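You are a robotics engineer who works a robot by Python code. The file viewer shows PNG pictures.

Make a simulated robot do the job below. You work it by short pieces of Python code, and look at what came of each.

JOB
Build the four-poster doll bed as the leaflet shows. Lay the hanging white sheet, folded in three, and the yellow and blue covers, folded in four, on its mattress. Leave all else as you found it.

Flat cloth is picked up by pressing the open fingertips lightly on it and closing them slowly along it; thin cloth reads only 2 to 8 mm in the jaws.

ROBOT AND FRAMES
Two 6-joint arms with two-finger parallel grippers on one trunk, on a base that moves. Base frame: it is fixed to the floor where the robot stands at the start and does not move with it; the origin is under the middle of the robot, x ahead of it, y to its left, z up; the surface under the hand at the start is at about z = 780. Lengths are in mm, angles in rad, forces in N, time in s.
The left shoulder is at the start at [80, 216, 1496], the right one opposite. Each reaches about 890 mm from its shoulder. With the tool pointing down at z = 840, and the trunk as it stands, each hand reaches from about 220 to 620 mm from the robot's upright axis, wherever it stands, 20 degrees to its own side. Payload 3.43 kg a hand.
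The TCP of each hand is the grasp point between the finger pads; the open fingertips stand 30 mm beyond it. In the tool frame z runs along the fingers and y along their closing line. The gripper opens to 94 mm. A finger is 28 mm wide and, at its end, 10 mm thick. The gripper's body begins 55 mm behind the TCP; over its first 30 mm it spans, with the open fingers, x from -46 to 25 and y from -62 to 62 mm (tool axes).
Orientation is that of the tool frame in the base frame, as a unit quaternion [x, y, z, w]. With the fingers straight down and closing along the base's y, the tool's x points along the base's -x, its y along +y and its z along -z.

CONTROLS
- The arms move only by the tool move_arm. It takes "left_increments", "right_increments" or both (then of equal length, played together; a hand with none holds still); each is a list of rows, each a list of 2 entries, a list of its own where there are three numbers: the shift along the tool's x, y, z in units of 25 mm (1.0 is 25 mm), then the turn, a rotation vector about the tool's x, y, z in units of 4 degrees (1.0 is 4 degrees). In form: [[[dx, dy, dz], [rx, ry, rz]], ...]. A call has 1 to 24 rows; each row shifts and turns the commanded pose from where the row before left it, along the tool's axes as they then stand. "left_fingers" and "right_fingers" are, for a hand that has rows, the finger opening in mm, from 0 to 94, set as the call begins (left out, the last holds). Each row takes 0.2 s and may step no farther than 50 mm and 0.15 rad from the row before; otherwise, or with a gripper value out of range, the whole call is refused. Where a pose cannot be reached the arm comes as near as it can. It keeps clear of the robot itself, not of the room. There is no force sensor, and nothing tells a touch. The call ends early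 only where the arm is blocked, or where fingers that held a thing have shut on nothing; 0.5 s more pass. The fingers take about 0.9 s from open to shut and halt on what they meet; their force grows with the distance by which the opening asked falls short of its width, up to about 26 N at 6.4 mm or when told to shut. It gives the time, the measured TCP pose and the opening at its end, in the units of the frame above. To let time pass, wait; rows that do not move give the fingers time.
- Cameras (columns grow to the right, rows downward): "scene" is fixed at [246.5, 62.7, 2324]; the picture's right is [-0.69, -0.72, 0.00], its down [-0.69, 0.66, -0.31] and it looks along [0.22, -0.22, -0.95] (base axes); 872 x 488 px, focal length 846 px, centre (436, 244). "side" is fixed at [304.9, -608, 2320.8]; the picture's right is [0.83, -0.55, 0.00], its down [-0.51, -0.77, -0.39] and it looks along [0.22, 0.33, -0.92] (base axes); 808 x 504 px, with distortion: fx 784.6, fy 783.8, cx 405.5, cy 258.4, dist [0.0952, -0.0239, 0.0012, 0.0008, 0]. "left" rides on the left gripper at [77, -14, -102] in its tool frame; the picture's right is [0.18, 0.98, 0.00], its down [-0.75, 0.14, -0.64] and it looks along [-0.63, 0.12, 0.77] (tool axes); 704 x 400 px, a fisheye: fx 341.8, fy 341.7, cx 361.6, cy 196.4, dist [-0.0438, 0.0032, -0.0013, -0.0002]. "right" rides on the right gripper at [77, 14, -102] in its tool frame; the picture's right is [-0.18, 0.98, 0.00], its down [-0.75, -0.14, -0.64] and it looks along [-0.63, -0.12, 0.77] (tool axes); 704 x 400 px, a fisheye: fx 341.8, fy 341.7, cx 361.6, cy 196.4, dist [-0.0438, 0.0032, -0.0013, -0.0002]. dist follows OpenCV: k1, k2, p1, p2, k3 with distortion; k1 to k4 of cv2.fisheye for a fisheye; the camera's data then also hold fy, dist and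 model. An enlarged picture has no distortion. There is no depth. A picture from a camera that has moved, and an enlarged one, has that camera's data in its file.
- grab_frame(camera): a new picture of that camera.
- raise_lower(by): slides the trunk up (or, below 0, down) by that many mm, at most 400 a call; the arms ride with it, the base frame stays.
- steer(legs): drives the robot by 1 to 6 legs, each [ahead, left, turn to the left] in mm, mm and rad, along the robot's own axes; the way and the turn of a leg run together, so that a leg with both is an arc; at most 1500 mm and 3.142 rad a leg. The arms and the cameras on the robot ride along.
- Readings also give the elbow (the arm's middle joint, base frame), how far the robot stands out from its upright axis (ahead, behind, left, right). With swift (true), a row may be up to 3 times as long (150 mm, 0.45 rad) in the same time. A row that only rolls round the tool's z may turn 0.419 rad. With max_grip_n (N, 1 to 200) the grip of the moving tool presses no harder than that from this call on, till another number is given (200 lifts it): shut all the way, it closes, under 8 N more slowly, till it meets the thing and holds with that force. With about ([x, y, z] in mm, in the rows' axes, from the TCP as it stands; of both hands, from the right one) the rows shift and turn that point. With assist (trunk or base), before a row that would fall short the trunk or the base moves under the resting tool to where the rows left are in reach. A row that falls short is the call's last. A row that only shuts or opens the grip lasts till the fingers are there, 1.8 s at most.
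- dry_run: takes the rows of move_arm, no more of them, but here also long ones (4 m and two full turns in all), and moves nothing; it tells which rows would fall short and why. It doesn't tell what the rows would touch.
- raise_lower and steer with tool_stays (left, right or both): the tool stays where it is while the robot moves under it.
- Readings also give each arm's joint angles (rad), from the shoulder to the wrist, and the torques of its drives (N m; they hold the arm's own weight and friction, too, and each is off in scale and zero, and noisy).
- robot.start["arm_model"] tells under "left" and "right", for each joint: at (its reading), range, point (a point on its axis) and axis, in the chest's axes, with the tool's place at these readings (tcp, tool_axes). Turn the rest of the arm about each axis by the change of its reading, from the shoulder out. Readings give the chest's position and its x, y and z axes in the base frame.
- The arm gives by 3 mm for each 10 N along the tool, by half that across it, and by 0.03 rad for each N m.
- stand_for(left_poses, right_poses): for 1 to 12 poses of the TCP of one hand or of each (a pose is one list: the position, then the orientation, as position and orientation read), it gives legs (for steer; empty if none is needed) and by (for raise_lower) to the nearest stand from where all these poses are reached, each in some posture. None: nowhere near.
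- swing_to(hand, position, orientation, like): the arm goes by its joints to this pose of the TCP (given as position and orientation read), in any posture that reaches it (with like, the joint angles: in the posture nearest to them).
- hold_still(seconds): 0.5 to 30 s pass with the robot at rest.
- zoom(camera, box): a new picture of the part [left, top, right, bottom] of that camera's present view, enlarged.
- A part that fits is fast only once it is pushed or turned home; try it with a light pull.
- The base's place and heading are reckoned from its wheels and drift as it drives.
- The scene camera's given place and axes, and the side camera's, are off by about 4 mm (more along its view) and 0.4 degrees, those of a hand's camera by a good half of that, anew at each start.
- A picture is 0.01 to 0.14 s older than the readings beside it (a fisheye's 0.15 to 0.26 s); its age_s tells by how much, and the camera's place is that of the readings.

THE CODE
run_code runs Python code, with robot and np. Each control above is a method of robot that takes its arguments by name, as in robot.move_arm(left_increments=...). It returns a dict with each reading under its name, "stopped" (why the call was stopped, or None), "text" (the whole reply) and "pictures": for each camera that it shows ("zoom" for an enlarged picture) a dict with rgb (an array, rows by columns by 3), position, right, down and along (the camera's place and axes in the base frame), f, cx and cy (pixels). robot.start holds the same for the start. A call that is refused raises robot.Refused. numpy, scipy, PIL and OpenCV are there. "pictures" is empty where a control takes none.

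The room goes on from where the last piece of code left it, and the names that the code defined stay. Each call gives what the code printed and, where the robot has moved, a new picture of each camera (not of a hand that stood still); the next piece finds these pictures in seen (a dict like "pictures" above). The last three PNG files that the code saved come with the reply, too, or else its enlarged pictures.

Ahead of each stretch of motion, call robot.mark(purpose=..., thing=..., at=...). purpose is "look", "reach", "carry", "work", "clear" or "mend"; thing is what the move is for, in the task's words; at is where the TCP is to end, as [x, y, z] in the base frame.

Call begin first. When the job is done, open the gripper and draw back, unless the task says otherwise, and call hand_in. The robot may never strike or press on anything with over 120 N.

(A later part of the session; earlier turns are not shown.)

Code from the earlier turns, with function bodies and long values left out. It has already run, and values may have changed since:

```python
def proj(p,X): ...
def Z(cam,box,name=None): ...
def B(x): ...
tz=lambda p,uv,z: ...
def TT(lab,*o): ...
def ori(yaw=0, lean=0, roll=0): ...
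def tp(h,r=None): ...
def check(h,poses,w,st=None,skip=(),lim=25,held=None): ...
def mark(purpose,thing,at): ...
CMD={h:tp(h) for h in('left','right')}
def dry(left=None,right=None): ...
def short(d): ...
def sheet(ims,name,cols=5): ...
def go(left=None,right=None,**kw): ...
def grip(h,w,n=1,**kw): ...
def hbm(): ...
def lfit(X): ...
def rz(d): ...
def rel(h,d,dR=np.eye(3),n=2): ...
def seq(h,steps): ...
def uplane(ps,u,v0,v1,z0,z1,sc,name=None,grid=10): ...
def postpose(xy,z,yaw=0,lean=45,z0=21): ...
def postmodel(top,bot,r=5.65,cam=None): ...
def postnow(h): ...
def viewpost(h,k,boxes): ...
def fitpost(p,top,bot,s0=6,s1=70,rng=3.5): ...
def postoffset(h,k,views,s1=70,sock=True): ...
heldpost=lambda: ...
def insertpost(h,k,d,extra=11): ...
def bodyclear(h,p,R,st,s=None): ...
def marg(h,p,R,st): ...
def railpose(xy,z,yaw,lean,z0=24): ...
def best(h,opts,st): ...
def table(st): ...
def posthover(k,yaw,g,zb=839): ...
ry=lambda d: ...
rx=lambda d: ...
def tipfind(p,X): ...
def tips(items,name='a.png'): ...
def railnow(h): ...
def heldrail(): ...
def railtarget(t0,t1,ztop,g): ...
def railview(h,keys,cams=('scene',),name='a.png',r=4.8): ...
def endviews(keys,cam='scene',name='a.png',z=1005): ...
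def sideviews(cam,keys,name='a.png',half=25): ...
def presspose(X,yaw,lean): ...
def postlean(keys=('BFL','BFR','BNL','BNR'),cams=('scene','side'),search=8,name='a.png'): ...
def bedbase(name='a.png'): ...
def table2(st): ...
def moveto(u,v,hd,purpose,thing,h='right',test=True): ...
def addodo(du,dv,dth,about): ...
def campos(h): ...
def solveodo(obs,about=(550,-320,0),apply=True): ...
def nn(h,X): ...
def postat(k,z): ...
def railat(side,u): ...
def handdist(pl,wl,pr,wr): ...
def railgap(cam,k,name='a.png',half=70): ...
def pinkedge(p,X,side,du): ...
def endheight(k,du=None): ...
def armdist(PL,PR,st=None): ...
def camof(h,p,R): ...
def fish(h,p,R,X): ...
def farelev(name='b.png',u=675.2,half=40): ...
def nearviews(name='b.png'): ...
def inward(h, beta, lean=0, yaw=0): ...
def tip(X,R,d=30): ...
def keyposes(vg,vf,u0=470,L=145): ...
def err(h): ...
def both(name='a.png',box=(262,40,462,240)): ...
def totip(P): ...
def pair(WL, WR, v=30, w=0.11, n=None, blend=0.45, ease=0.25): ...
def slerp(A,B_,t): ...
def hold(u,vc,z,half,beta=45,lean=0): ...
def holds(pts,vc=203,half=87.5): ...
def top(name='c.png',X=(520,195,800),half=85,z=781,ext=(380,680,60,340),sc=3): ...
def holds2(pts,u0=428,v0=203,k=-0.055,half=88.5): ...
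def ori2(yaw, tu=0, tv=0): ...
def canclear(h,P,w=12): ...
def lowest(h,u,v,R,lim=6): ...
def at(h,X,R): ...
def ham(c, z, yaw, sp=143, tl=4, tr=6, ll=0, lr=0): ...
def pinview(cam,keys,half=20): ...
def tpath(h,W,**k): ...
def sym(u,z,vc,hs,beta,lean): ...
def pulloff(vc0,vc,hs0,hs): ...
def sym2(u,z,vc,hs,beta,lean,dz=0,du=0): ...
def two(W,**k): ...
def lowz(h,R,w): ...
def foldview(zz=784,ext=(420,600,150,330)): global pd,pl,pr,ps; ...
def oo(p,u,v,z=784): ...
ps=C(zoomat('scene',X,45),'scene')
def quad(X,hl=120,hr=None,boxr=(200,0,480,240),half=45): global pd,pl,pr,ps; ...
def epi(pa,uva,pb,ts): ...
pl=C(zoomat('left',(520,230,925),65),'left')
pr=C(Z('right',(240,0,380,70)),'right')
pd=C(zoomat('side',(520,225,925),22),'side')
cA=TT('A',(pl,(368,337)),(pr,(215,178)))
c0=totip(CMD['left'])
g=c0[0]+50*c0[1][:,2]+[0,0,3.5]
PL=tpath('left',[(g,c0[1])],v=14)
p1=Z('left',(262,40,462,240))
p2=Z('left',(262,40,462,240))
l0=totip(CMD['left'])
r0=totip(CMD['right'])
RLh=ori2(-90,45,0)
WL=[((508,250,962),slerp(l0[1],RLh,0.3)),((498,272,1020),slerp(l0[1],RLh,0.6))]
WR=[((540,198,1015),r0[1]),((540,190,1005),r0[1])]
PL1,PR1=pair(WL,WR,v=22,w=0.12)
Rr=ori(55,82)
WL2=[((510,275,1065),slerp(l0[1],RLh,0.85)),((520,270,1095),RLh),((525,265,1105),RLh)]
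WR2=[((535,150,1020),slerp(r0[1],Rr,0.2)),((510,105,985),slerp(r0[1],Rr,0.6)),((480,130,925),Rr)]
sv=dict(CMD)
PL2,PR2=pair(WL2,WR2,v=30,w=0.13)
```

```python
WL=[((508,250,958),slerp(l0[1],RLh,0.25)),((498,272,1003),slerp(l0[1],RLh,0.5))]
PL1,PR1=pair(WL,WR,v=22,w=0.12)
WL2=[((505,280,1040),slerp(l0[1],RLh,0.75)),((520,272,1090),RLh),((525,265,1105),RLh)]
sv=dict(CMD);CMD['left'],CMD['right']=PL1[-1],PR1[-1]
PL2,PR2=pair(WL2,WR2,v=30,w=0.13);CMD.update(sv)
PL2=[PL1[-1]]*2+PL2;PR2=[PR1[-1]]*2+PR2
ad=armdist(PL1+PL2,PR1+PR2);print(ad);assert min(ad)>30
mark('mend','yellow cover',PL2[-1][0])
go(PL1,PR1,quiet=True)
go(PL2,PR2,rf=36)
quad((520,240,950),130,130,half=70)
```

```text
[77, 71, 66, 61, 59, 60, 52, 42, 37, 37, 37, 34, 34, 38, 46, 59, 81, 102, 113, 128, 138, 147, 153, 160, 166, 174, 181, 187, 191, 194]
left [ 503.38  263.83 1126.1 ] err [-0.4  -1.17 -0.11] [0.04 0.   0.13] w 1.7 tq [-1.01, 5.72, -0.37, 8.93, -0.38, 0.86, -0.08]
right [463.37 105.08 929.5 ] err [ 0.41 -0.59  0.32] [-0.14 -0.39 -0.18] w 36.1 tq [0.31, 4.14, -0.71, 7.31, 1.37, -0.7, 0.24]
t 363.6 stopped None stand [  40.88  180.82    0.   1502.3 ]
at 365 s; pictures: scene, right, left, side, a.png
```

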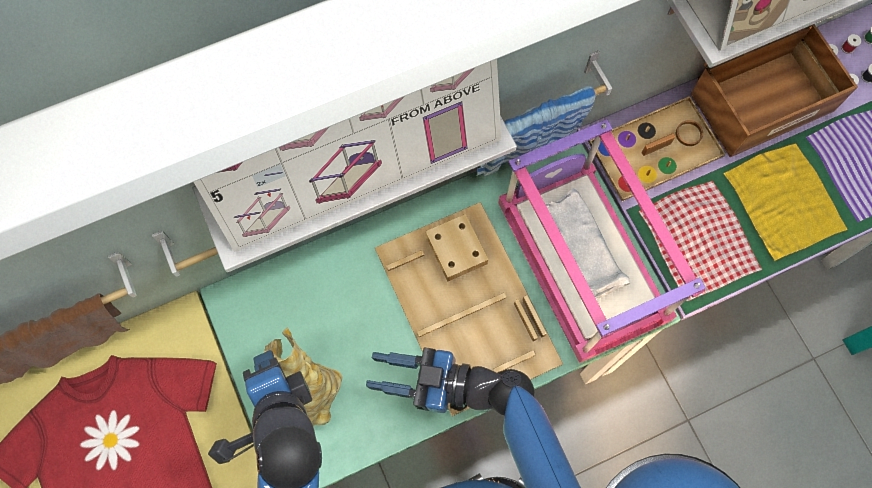

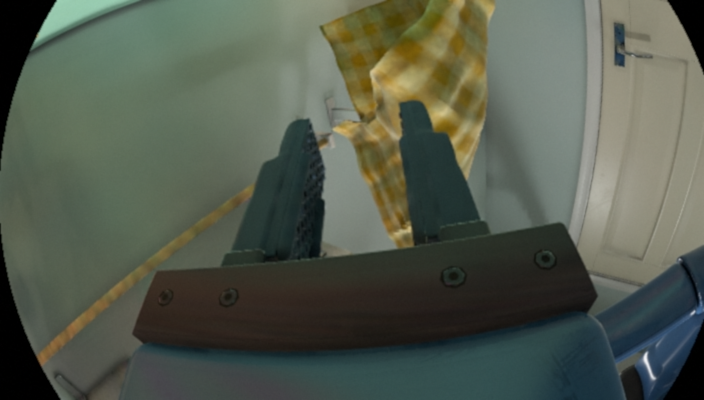

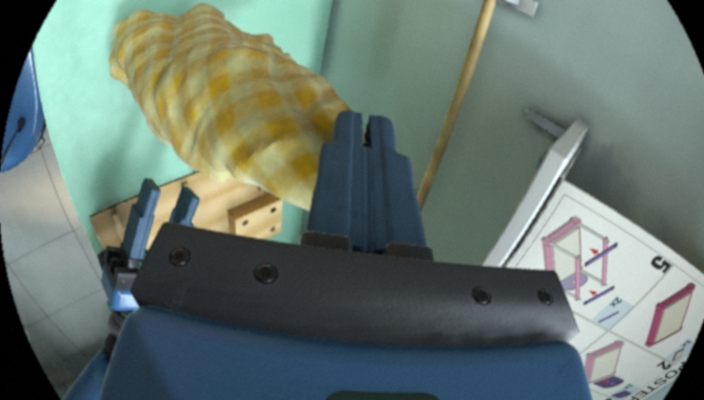

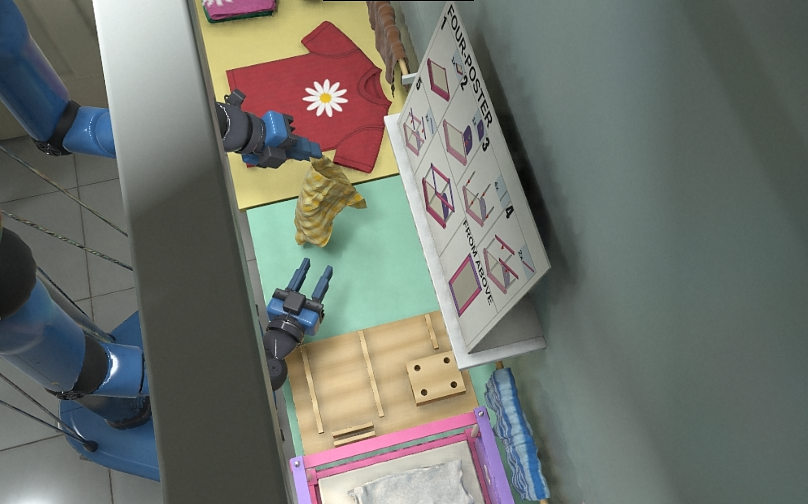

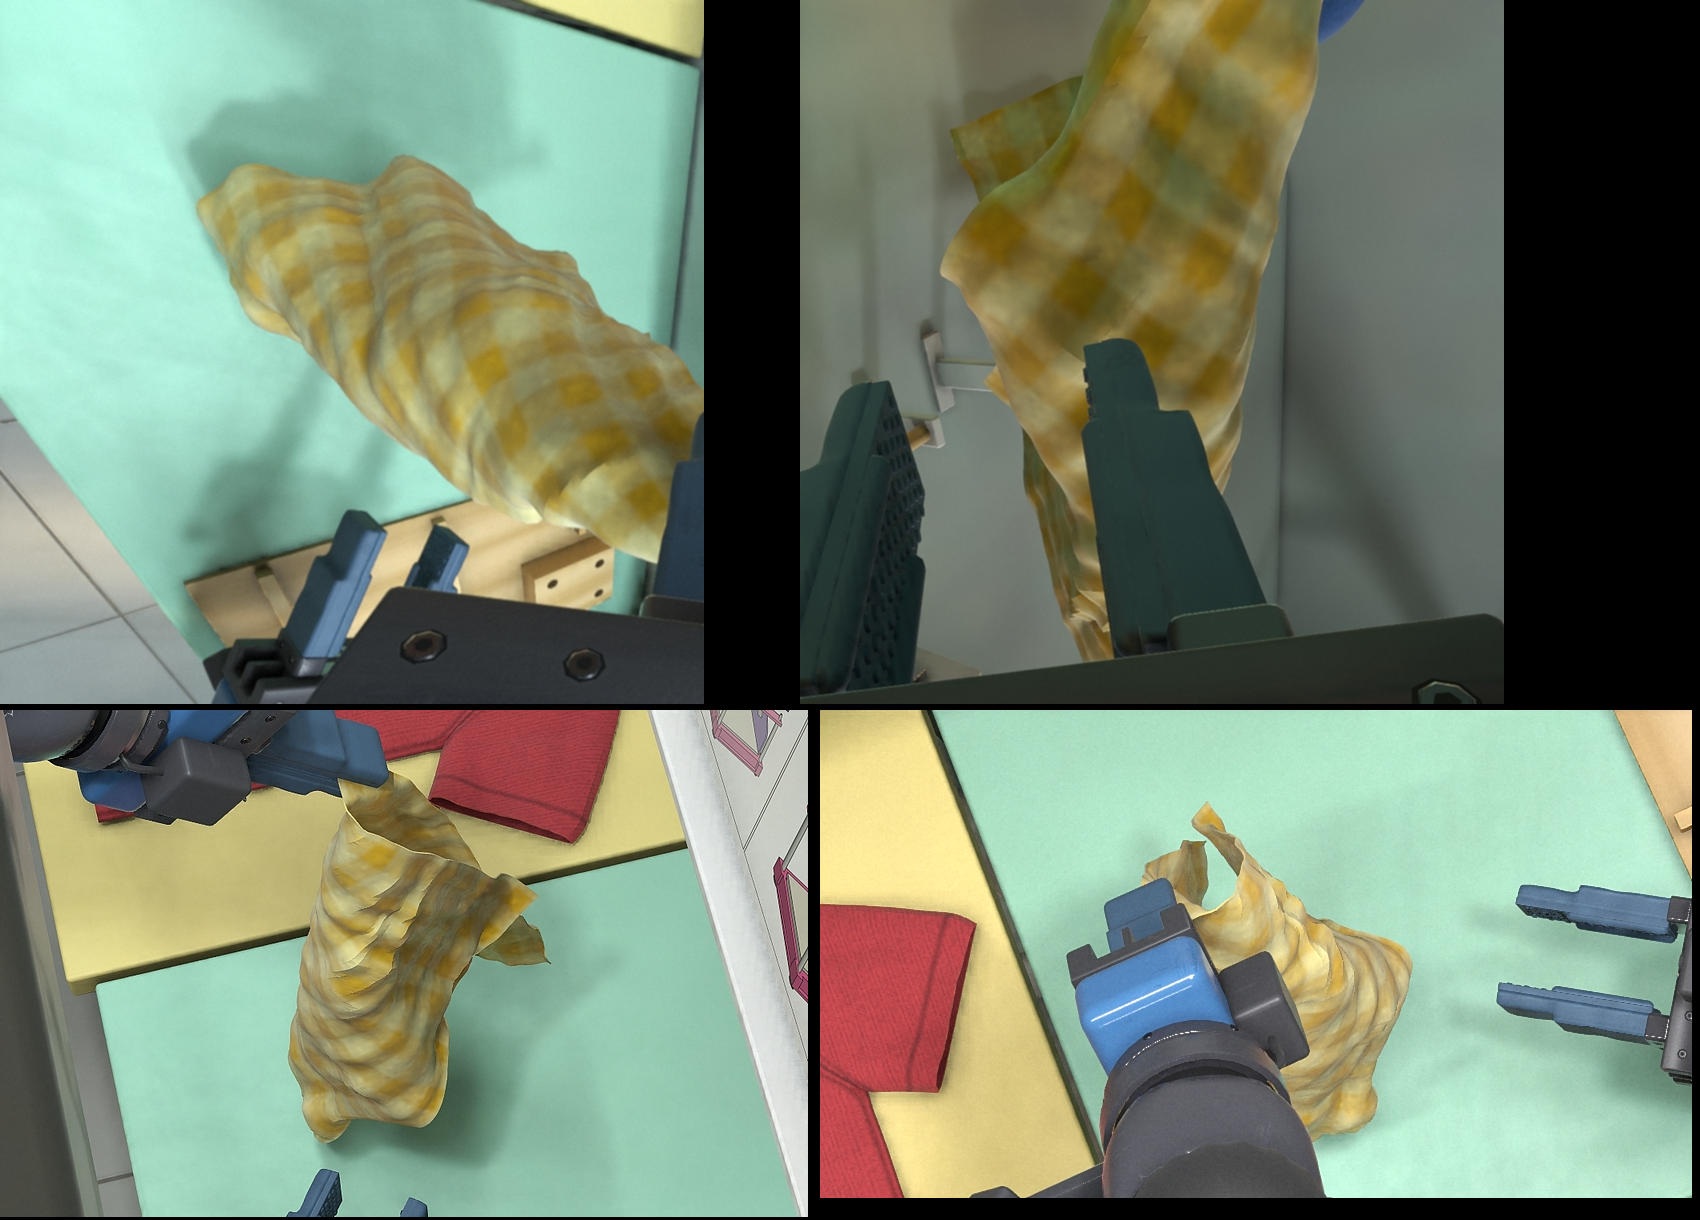

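```python
quad((560,270,900),100,90,half=40)
```

```text
at 367 s; pictures: a.png
```

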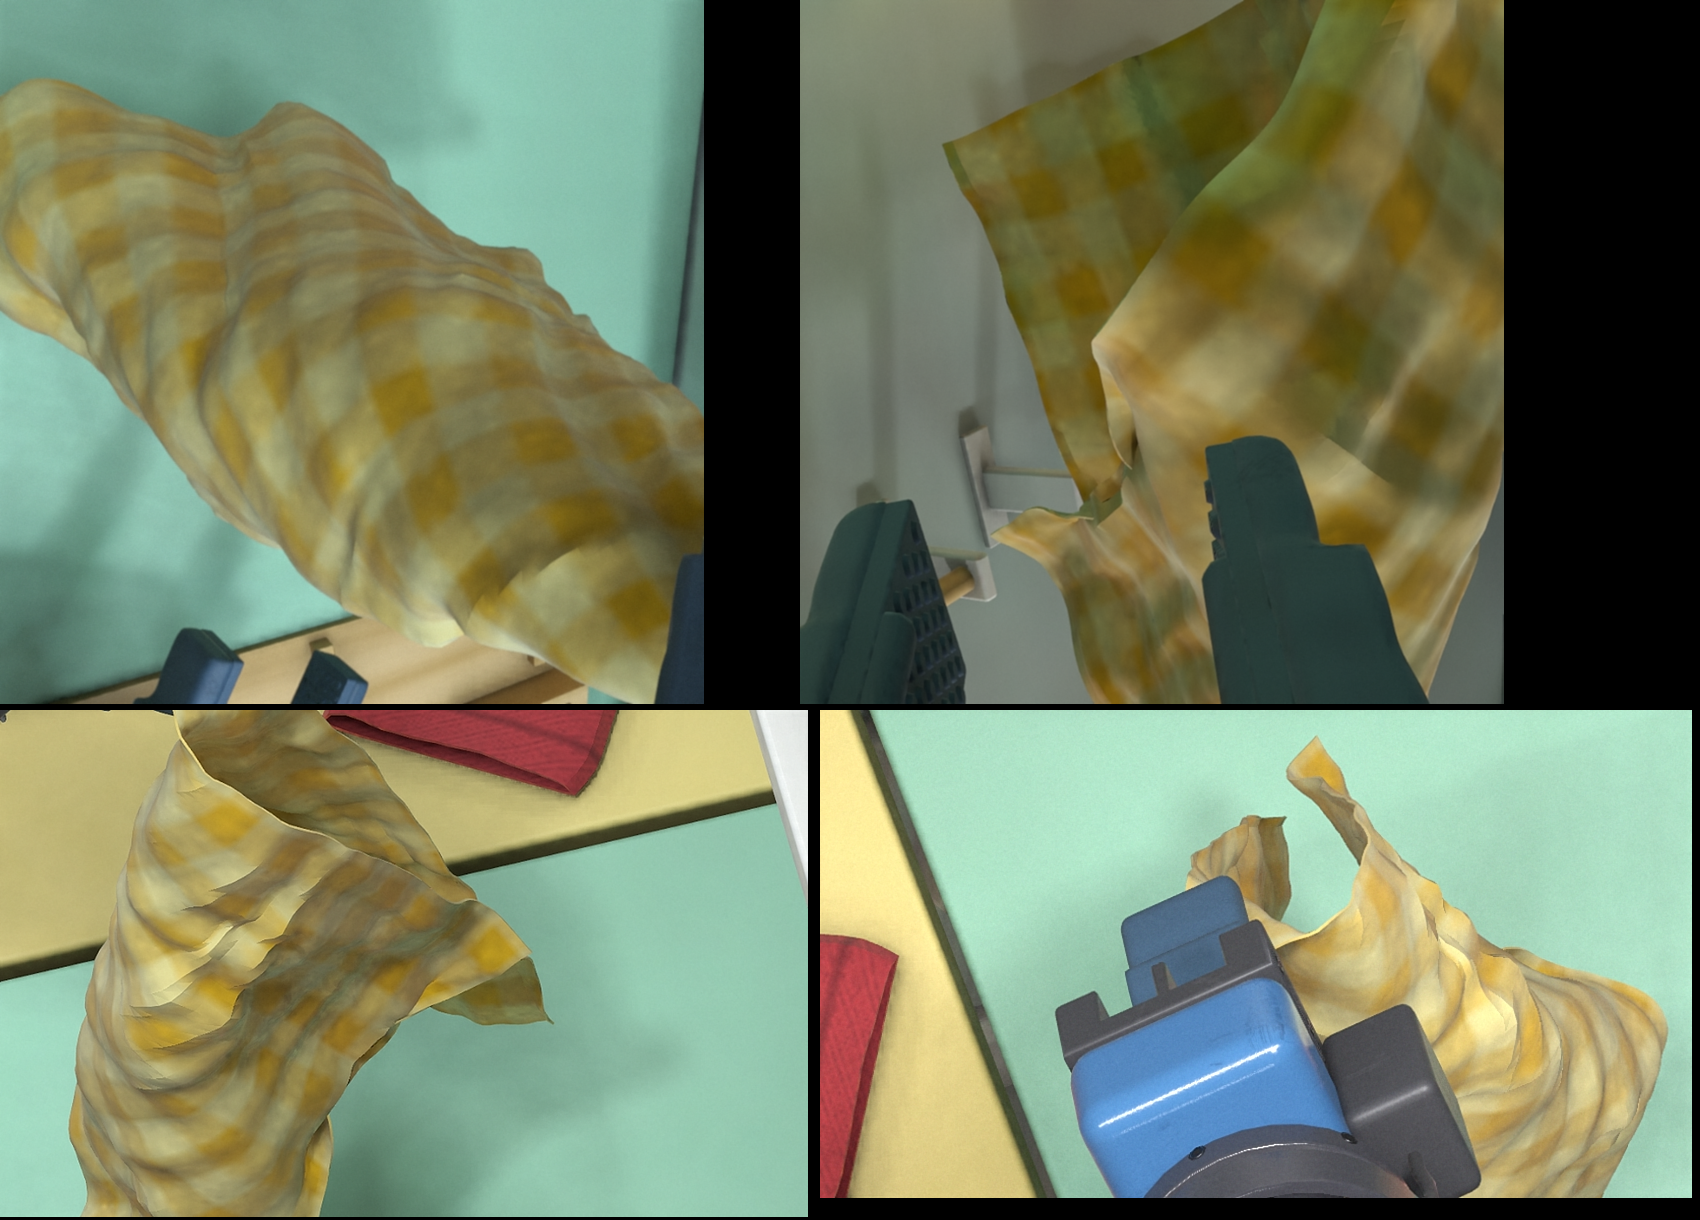

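```python
cB=TT('B',(pr,(192,535)),(pd,(532,246)),(ps,(497,25)))
TT('B',(pr,(192,535)),(pd,(532,246)))
cC=TT('C',(pr,(143,144)),(pd,(554,314)),(ps,(466,106)))
print(totip(tp('left'))[0])
for uv in((480,272),(430,297),(380,335)):
    for z in (900,915,930):
        X=tz(pd,uv,z)[0];print(uv,z,np.round(X),proj(pr,B(X))[0].round(),proj(ps,B(X))[0].round())
```

```text
B [592.84 227.46 969.88] [ 3.6 -1.2  1.5 -0.7  2.5 -2. ]
B [592.8  226.82 970.  ] [2.3 0.1 1.9 1. ]
C [600.82 250.22 878.28] [ 5.9 -1.4  1.2  0.8  1.3 -3.6]
[ 524.6   263.9  1104.89]
(480, 272) 900 [581. 259. 900.] [252. 224.] [451. 164.]
(480, 272) 915 [580. 251. 915.] [247. 296.] [469. 145.]
(480, 272) 930 [579. 244. 930.] [243. 365.] [488. 126.]
(430, 297) 900 [564. 255. 900.] [294. 222.] [487. 211.]
(430, 297) 915 [563. 247. 915.] [289. 297.] [506. 192.]
(430, 297) 930 [563. 239. 930.] [283. 370.] [524. 172.]
(380, 335) 900 [547. 246. 900.] [333. 223.] [539. 254.]
(380, 335) 915 [546. 238. 915.] [327. 302.] [557. 235.]
(380, 335) 930 [546. 231. 930.] [321. 380.] [576. 215.]
at 367 s; pictures: none, as the robot has not moved
```

```python
l0=totip(CMD['left'])
Lt=np.array([495,268,1095.]);Bp=Lt+rz(-75)@(cB-totip(tp('left'))[0]);print(Bp)
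Rr=ori(78,52);pre=Bp-35*Rr[:,2]
WL=[((510,266,1100),rz(-38)@l0[1]),(Lt,rz(-75)@l0[1])]
WR=[((472,130,960),ori(66,67)),(pre,Rr)]
PL,PR=pair(WL,WR,v=25,w=0.1)
print(pre,len(PL),short(dry(PL,PR)),armdist(PL,PR));check('left',PL,2);check('right',PR,36)
```

```text
[477.47 192.65 960.  ]
[471.73 165.68 981.55] 17 every row is in reach [193, 191, 188, 185, 182, 179, 176, 173, 169, 166, 162, 157, 152, 147, 143, 140, 138]
left rows 17 joint margin 0.15 {}
right rows 17 joint margin 0.56 {}
at 367 s; pictures: scene, side
```

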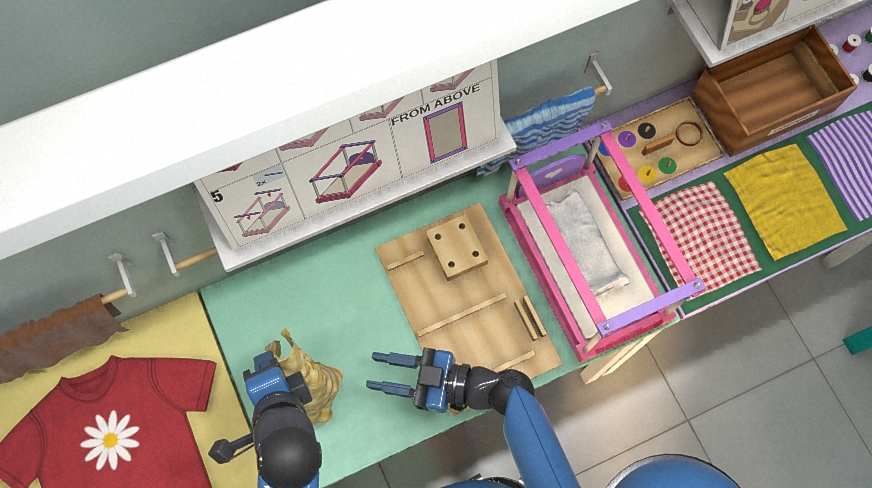

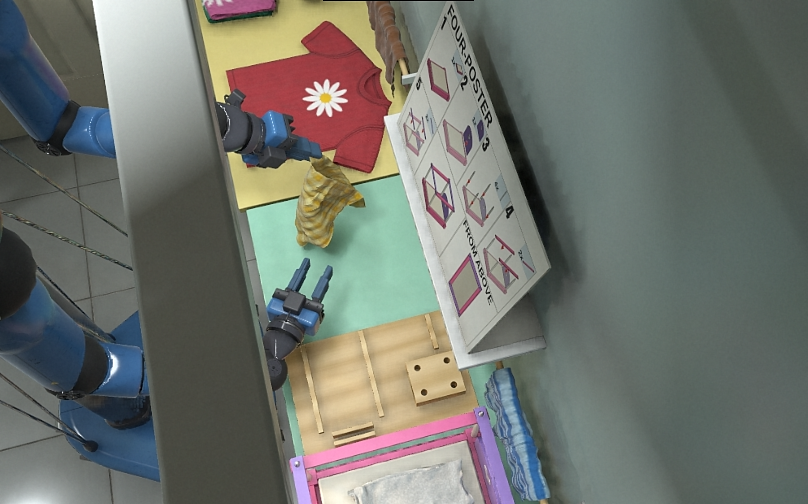

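```python
mark('mend','yellow cover',tip(Bp,Rr)[0])
go(PL,PR)
```

```text
left [ 490.03  287.94 1116.5 ] err [ 0.52 -0.55  0.29] [-0.04 -0.12 -0.02] w 1.7 tq [-0.96, 8.08, -0.09, 7.97, 0.64, 0.49, -0.02]
right [ 467.35  141.96 1000.3 ] err [ 0.54 -0.59  0.28] [-0.16 -0.27  0.02] w 36.1 tq [0.37, 6.04, -0.75, 8.79, 1.36, 0.02, 0.2]
t 370.8 stopped None stand [  41.14  181.01    0.   1502.3 ]
at 371 s; pictures: scene, right, left, side
```

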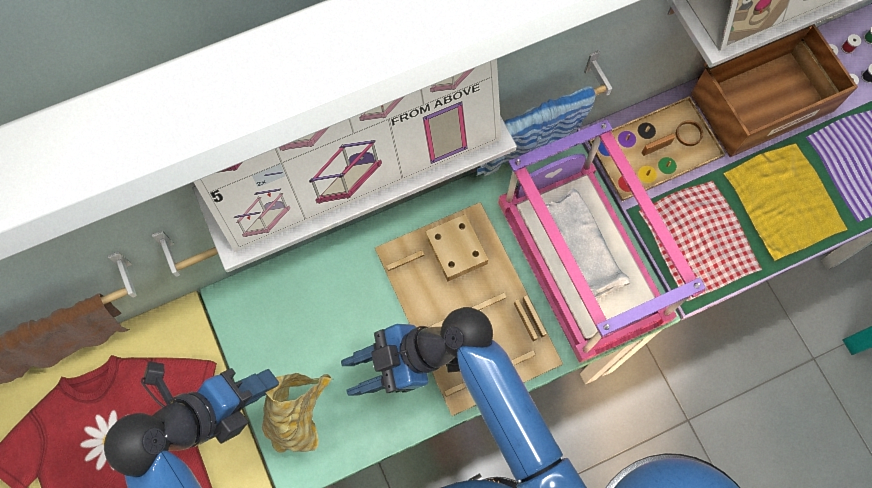

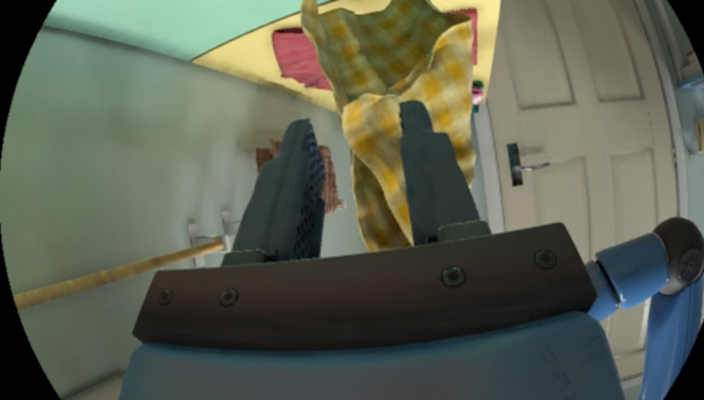

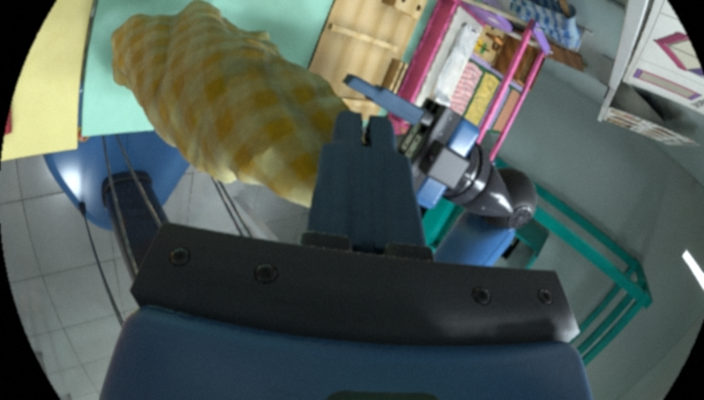

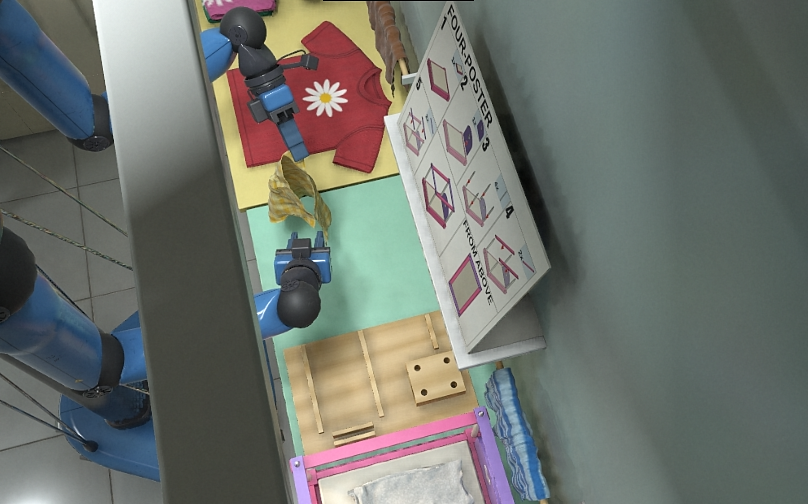

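```python
import time
for i in range(6): robot.grab_frame(camera='scene')
quad(Bp+[0,15,0],70,110,half=28)
print(proj(pr,B(Bp)),proj(pd,B(Bp)),proj(ps,B(Bp)),proj(pl,B(Bp)))
```

```text
[[324.47 385.08]] [[423.29 320.28]] [[518.1  211.07]] [[459.9  416.23]]
at 372 s; pictures: a.png
```

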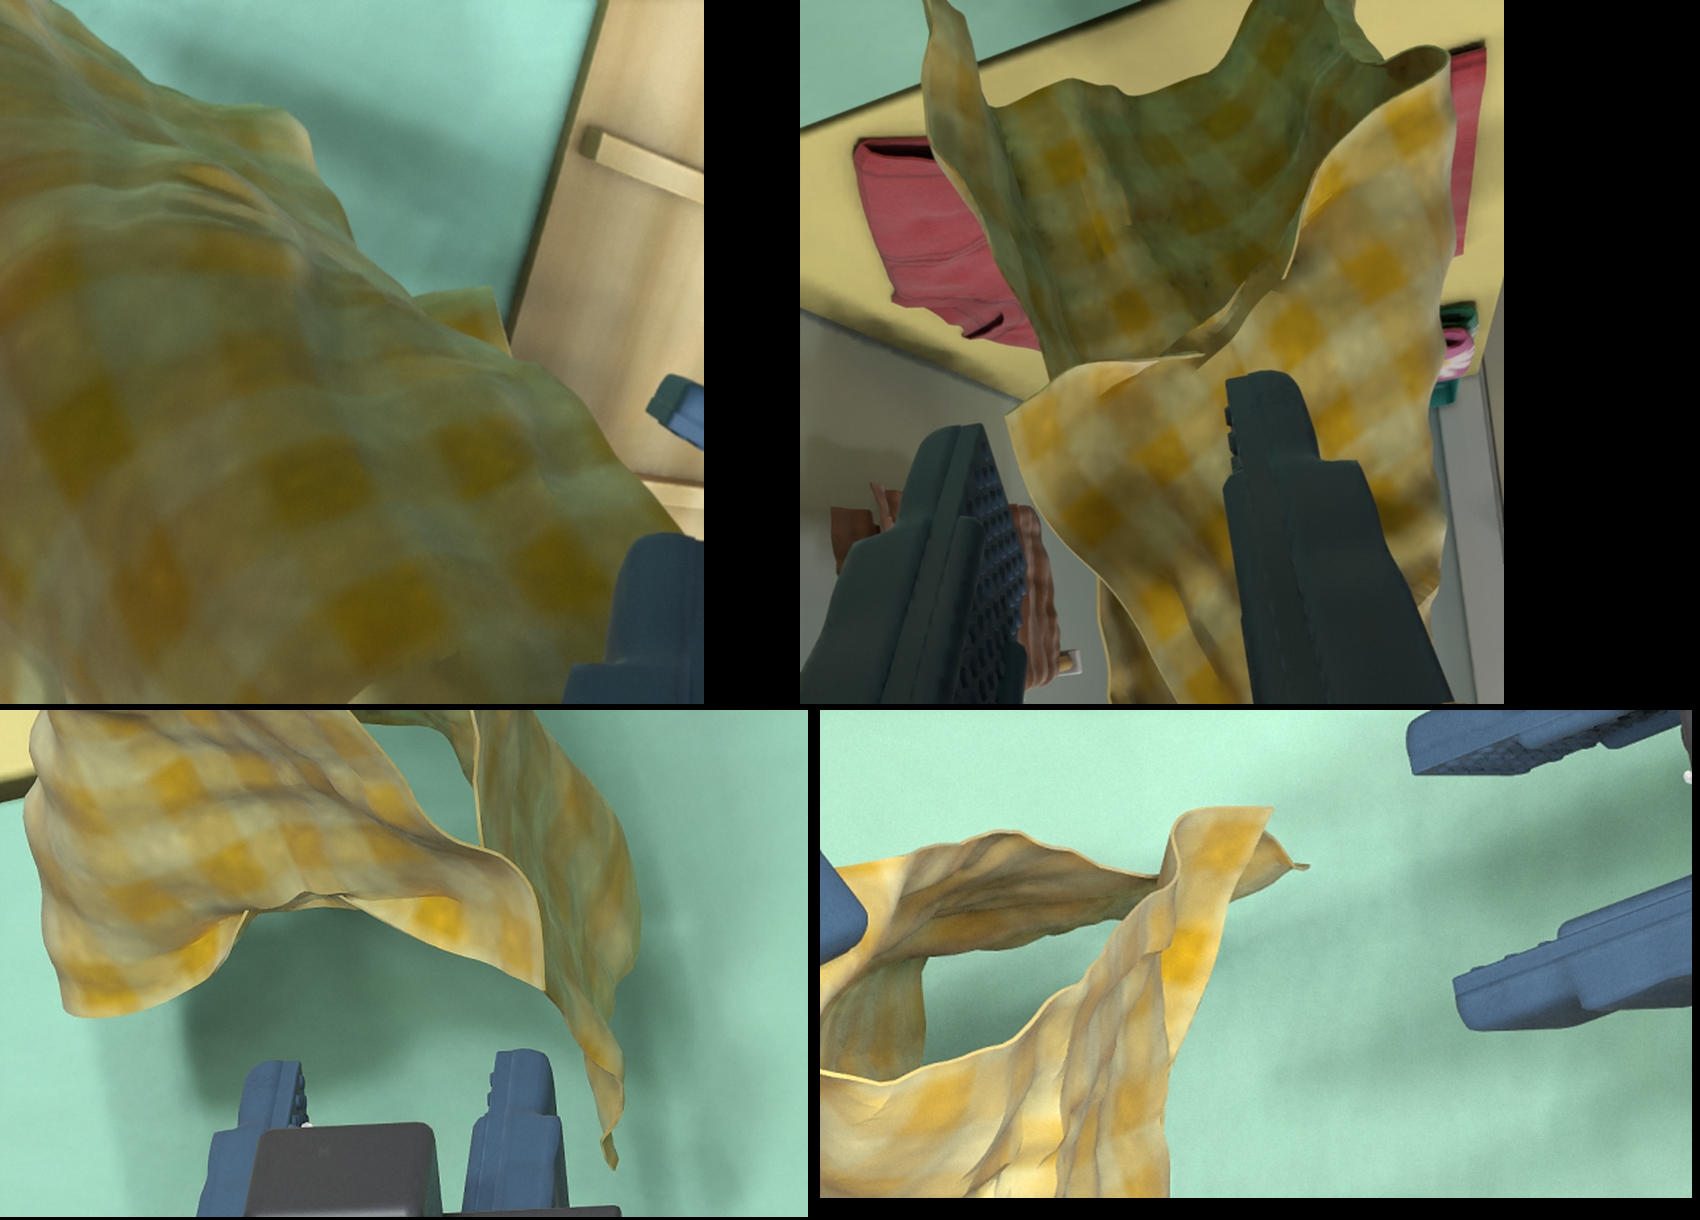

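```python
cB=TT('B',(pr,(205,415)),(pd,(545,281)),(ps,(453,98)))
e1=TT('edge up',(pd,(505,148)),(ps,(355,115)))
e2=TT('edge low',(pr,(404,355)),(pd,(350,190)))
e3=TT('edge low2',(pr,(484,278)),(pd,(247,203)))
r0=totip(tp('right'))
for e in(cB,e1,e2,e3): print(np.round((e-r0[0])@r0[1]))
n=np.cross(e1-cB,e2-cB);n/=np.linalg.norm(n);print(n,(e1-cB)/np.linalg.norm(e1-cB),(e2-cB)/np.linalg.norm(e2-cB))
quad(Bp+[0,15,0],70,110,half=28)
```

```text
B [502.81 195.1  959.82] [ 6.3 -1.7  1.6 -0.5  0.7 -5.6]
edge up [500.76 211.85 986.78] [-0.  0. -0. -0.]
edge low [469.11 230.68 947.58] [-0.3  0.  -0.4 -0. ]
edge low2 [449.14 240.96 931.83] [ 4.  -0.4  4.6 -0.3]
[ -5. -23.  42.]
[-36. -18.  38.]
[-12.  17.  71.]
[-4. 39. 85.]
[-0.74 -0.59  0.31] [-0.06  0.53  0.85] [-0.67  0.7  -0.24]
at 372 s; pictures: a.png
```

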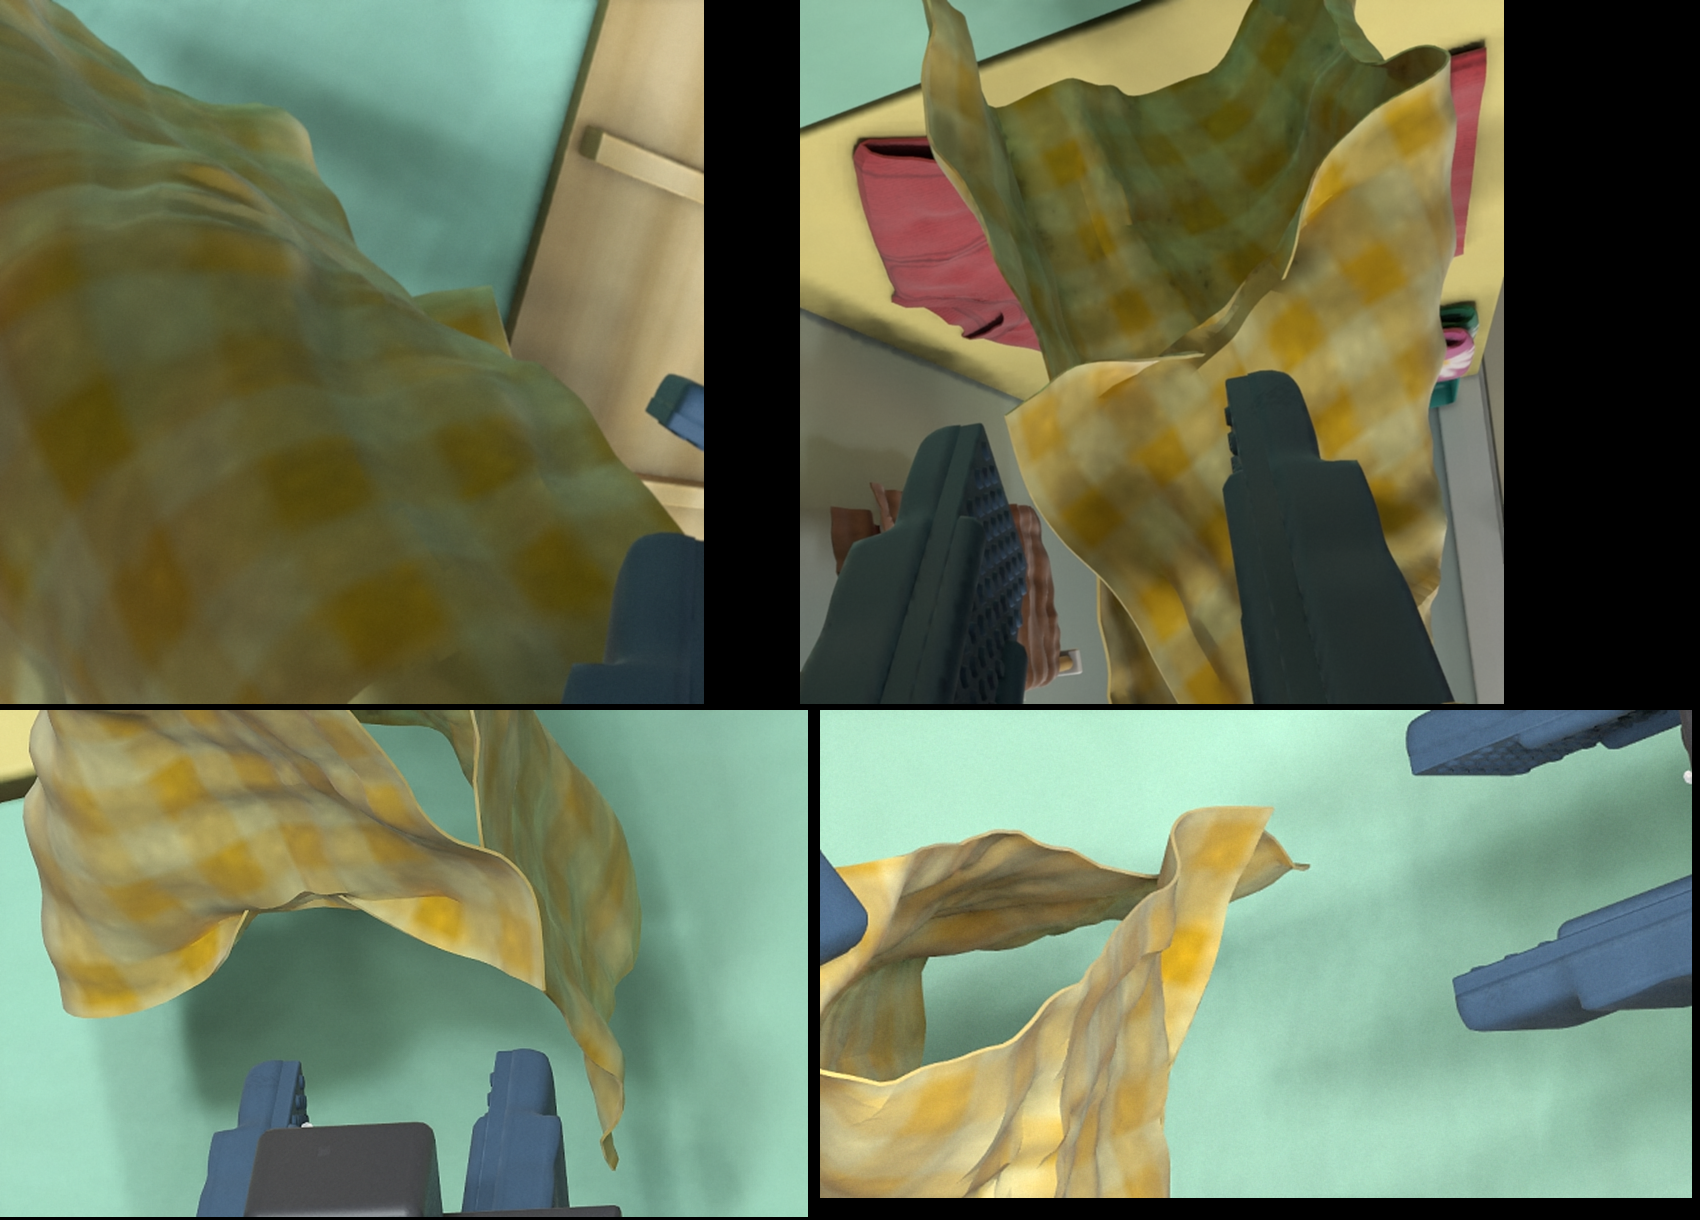

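```python
ds=(e2-cB)/np.linalg.norm(e2-cB);dh=(e1-cB)/np.linalg.norm(e1-cB)
Rg=ori(104,66);g=cB+21*ds+7*dh
print(np.round((cB-g)@Rg),np.round(ds@Rg,2),np.round(dh@Rg,2))
PR=tpath('right',[(g-45*ds-[0,4,0],ori(98,62)),(g-28*ds,Rg),(g,Rg)],v=14,w=0.11)
print(len(PR),short(dry(None,PR)),armdist([CMD['left']],PR));check('right',PR,38)
print([np.round((cB-totip(p)[0])@p[1]) for p in PR])
go(None,PR,rf=38)
quad(cB+[0,15,0],70,90,half=28)
```

```text
[  9. -10. -19.] [-0.12  0.48  0.87] [-0.99 -0.06  0.14]
9 every row is in reach [138, 138, 138, 140, 139, 132, 127, 124, 123]
right rows 9 joint margin 0.29 {}
[array([ -3., -21.,  38.]), array([ -0., -14.,  33.]), array([ 1., -4., 28.]), array([ 2.,  6., 24.]), array([ 3.,  9., 17.]), array([6., 4., 5.]), array([ 8., -3., -6.]), array([  9.,  -7., -15.]), array([  9., -10., -19.])]
left [ 489.87  287.78 1116.4 ] err [ 0.36 -0.71  0.19] [ 0.11 -0.08 -0.02] w 1.7 tq [-0.81, 7.77, -0.05, 8.16, 0.64, 0.54, 0.0]
right [495.48 186.72 973.3 ] err [ 0.5  -0.26  0.44] [-0.29 -0.19 -0.08] w 39.1 tq [0.31, 13.6, -0.83, 7.43, 1.67, -0.35, 0.18]
t 374.0 stopped None stand [  41.17  180.91    0.   1502.3 ]
at 374 s; pictures: scene, right, side, a.png
```

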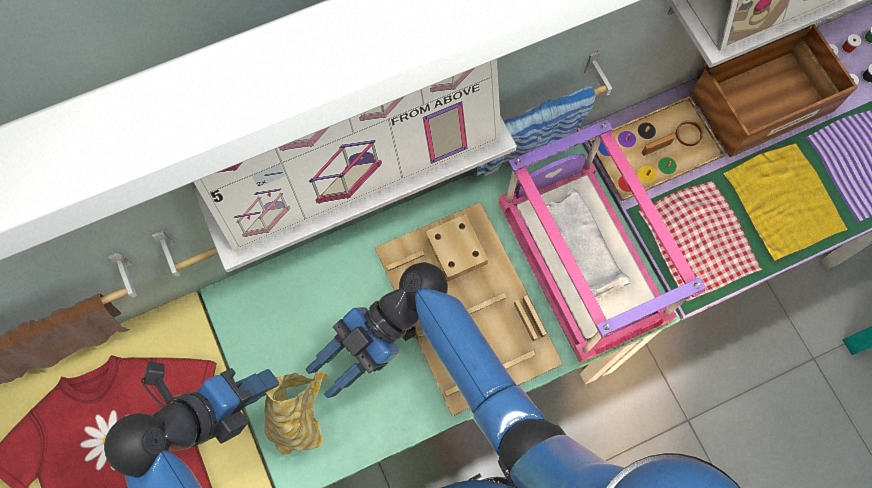

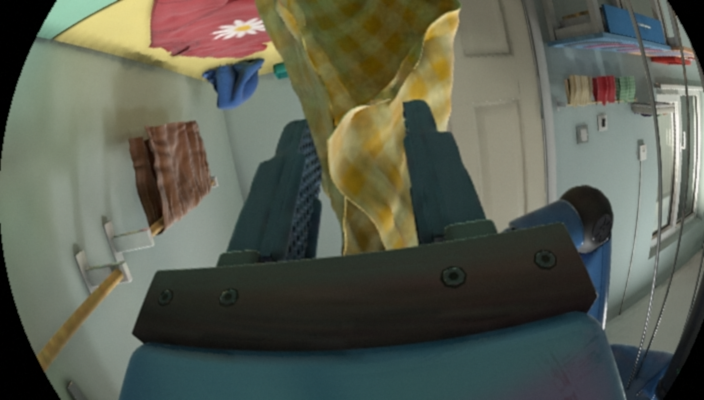

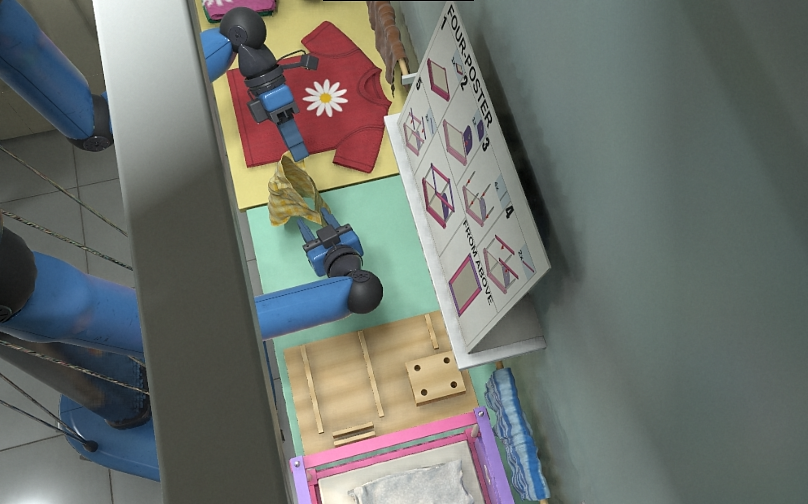

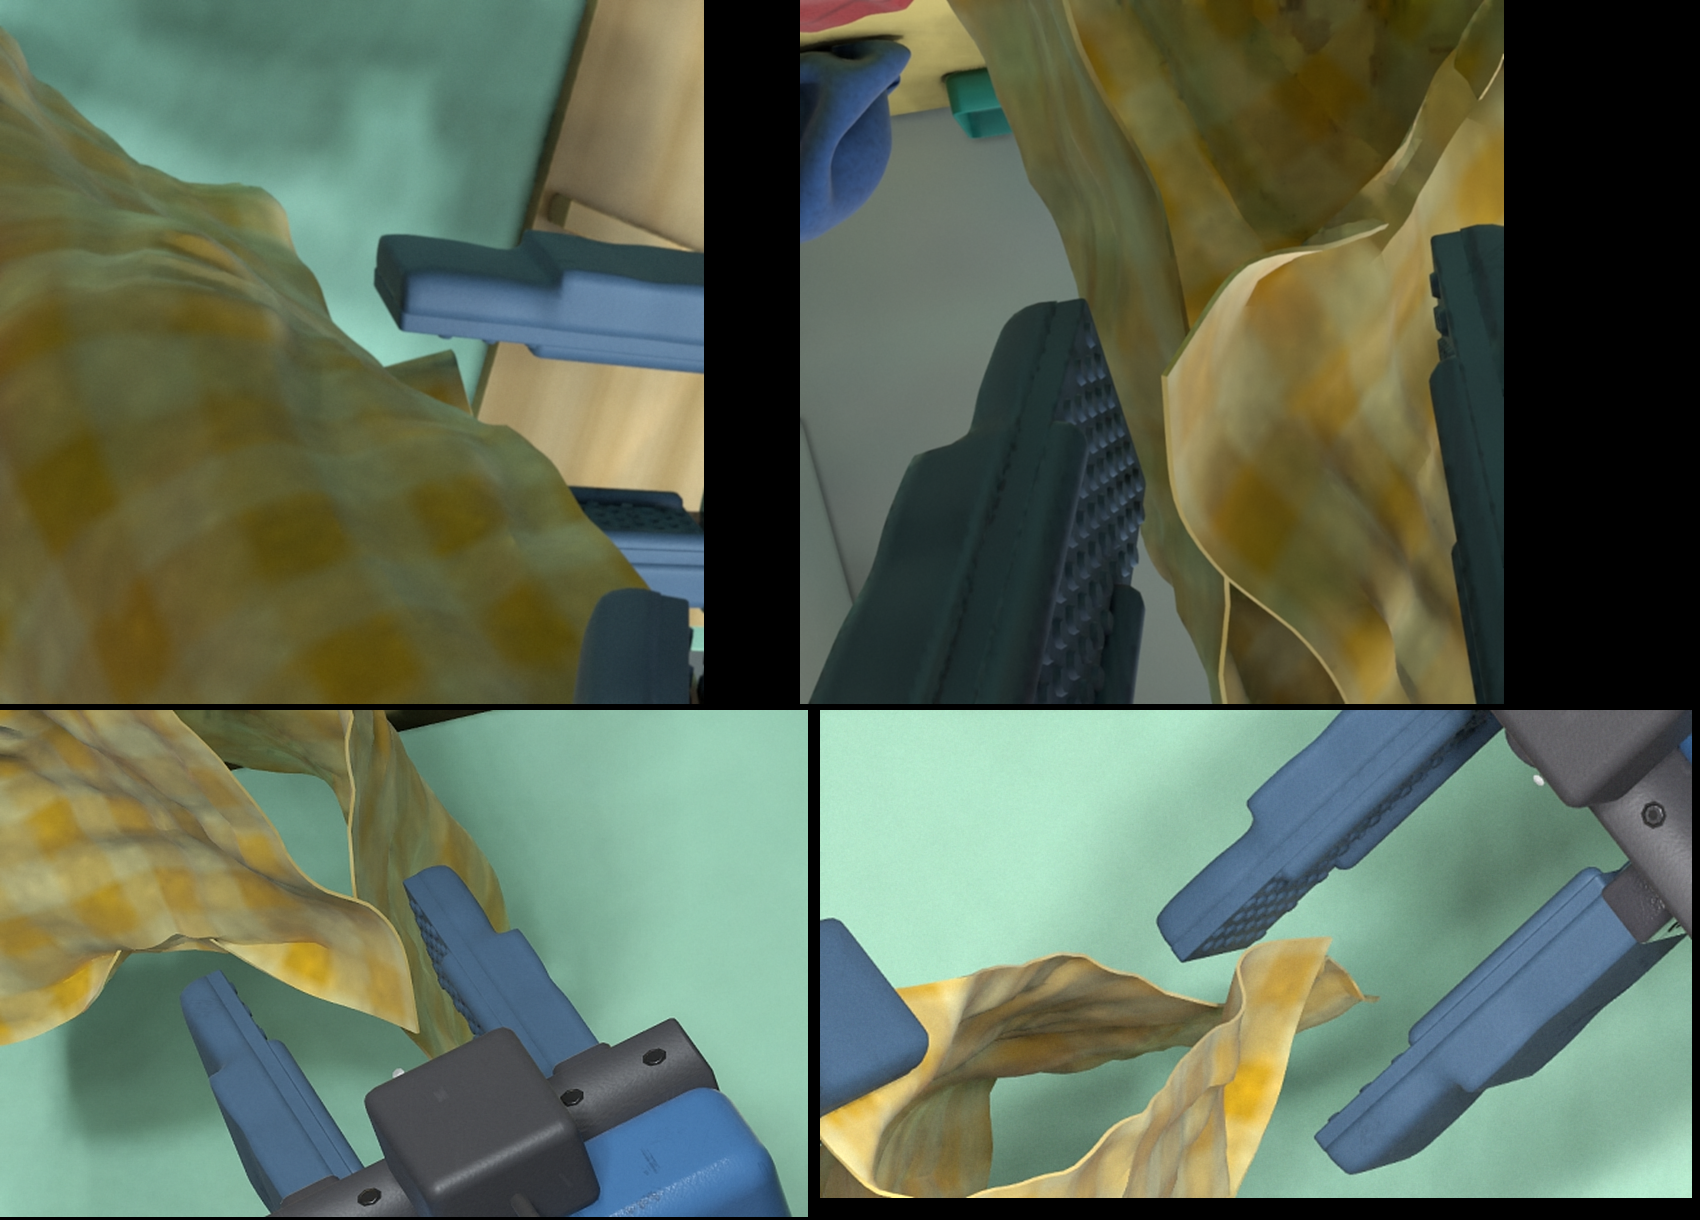

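```python
grip('right',0)
def symv(u,z,vc,hs,tu,dz=0,du=0):
    return ((u+du,vc+hs,z-dz),ori2(-90,tu,0)),((u-du,vc-hs,z+dz),ori2(90,tu,0))
l0=totip(CMD['left']);r0=totip(CMD['right'])
E=symv(450,1062,189,96,22)
WL=[((475,278,1085),slerp(l0[1],E[0][1],0.55)),E[0]]
WR=[((475,150,1005),slerp(r0[1],E[1][1],0.55)),E[1]]
PL,PR=pair(WL,WR,v=22,w=0.11)
print(len(PL),short(dry(PL,PR)),armdist(PL,PR),[round(np.linalg.norm(totip(a)[0]-totip(b)[0])) for a,b in zip(PL,PR)]);check('left',PL,2);check('right',PR,2)
_=both('a.png')
```

```text
left [ 489.74  287.84 1116.4 ] err [ 0.23 -0.65  0.19] [ 0.11 -0.08 -0.02] w 1.7 tq [-1.08, 7.64, -0.14, 8.01, 0.66, 0.58, -0.04]
right [495.23 185.9  973.  ] err [ 0.25 -1.09  0.14] [-0.27 -0.16  0.04] w 1.7 tq [0.77, 12.96, -0.8, 7.77, 1.58, -0.46, 0.21]
t 374.9 stopped None stand [  40.95  180.94    0.   1502.3 ]
16 every row is in reach [123, 123, 123, 124, 123, 123, 124, 126, 129, 133, 125, 116, 108, 104, 102, 100] [144, 143, 141, 141, 141, 142, 145, 148, 152, 158, 164, 171, 178, 184, 189, 192]
left rows 16 joint margin 0.17 {}
right rows 16 joint margin 0.21 {}
at 376 s; pictures: scene, right, side, a.png
```

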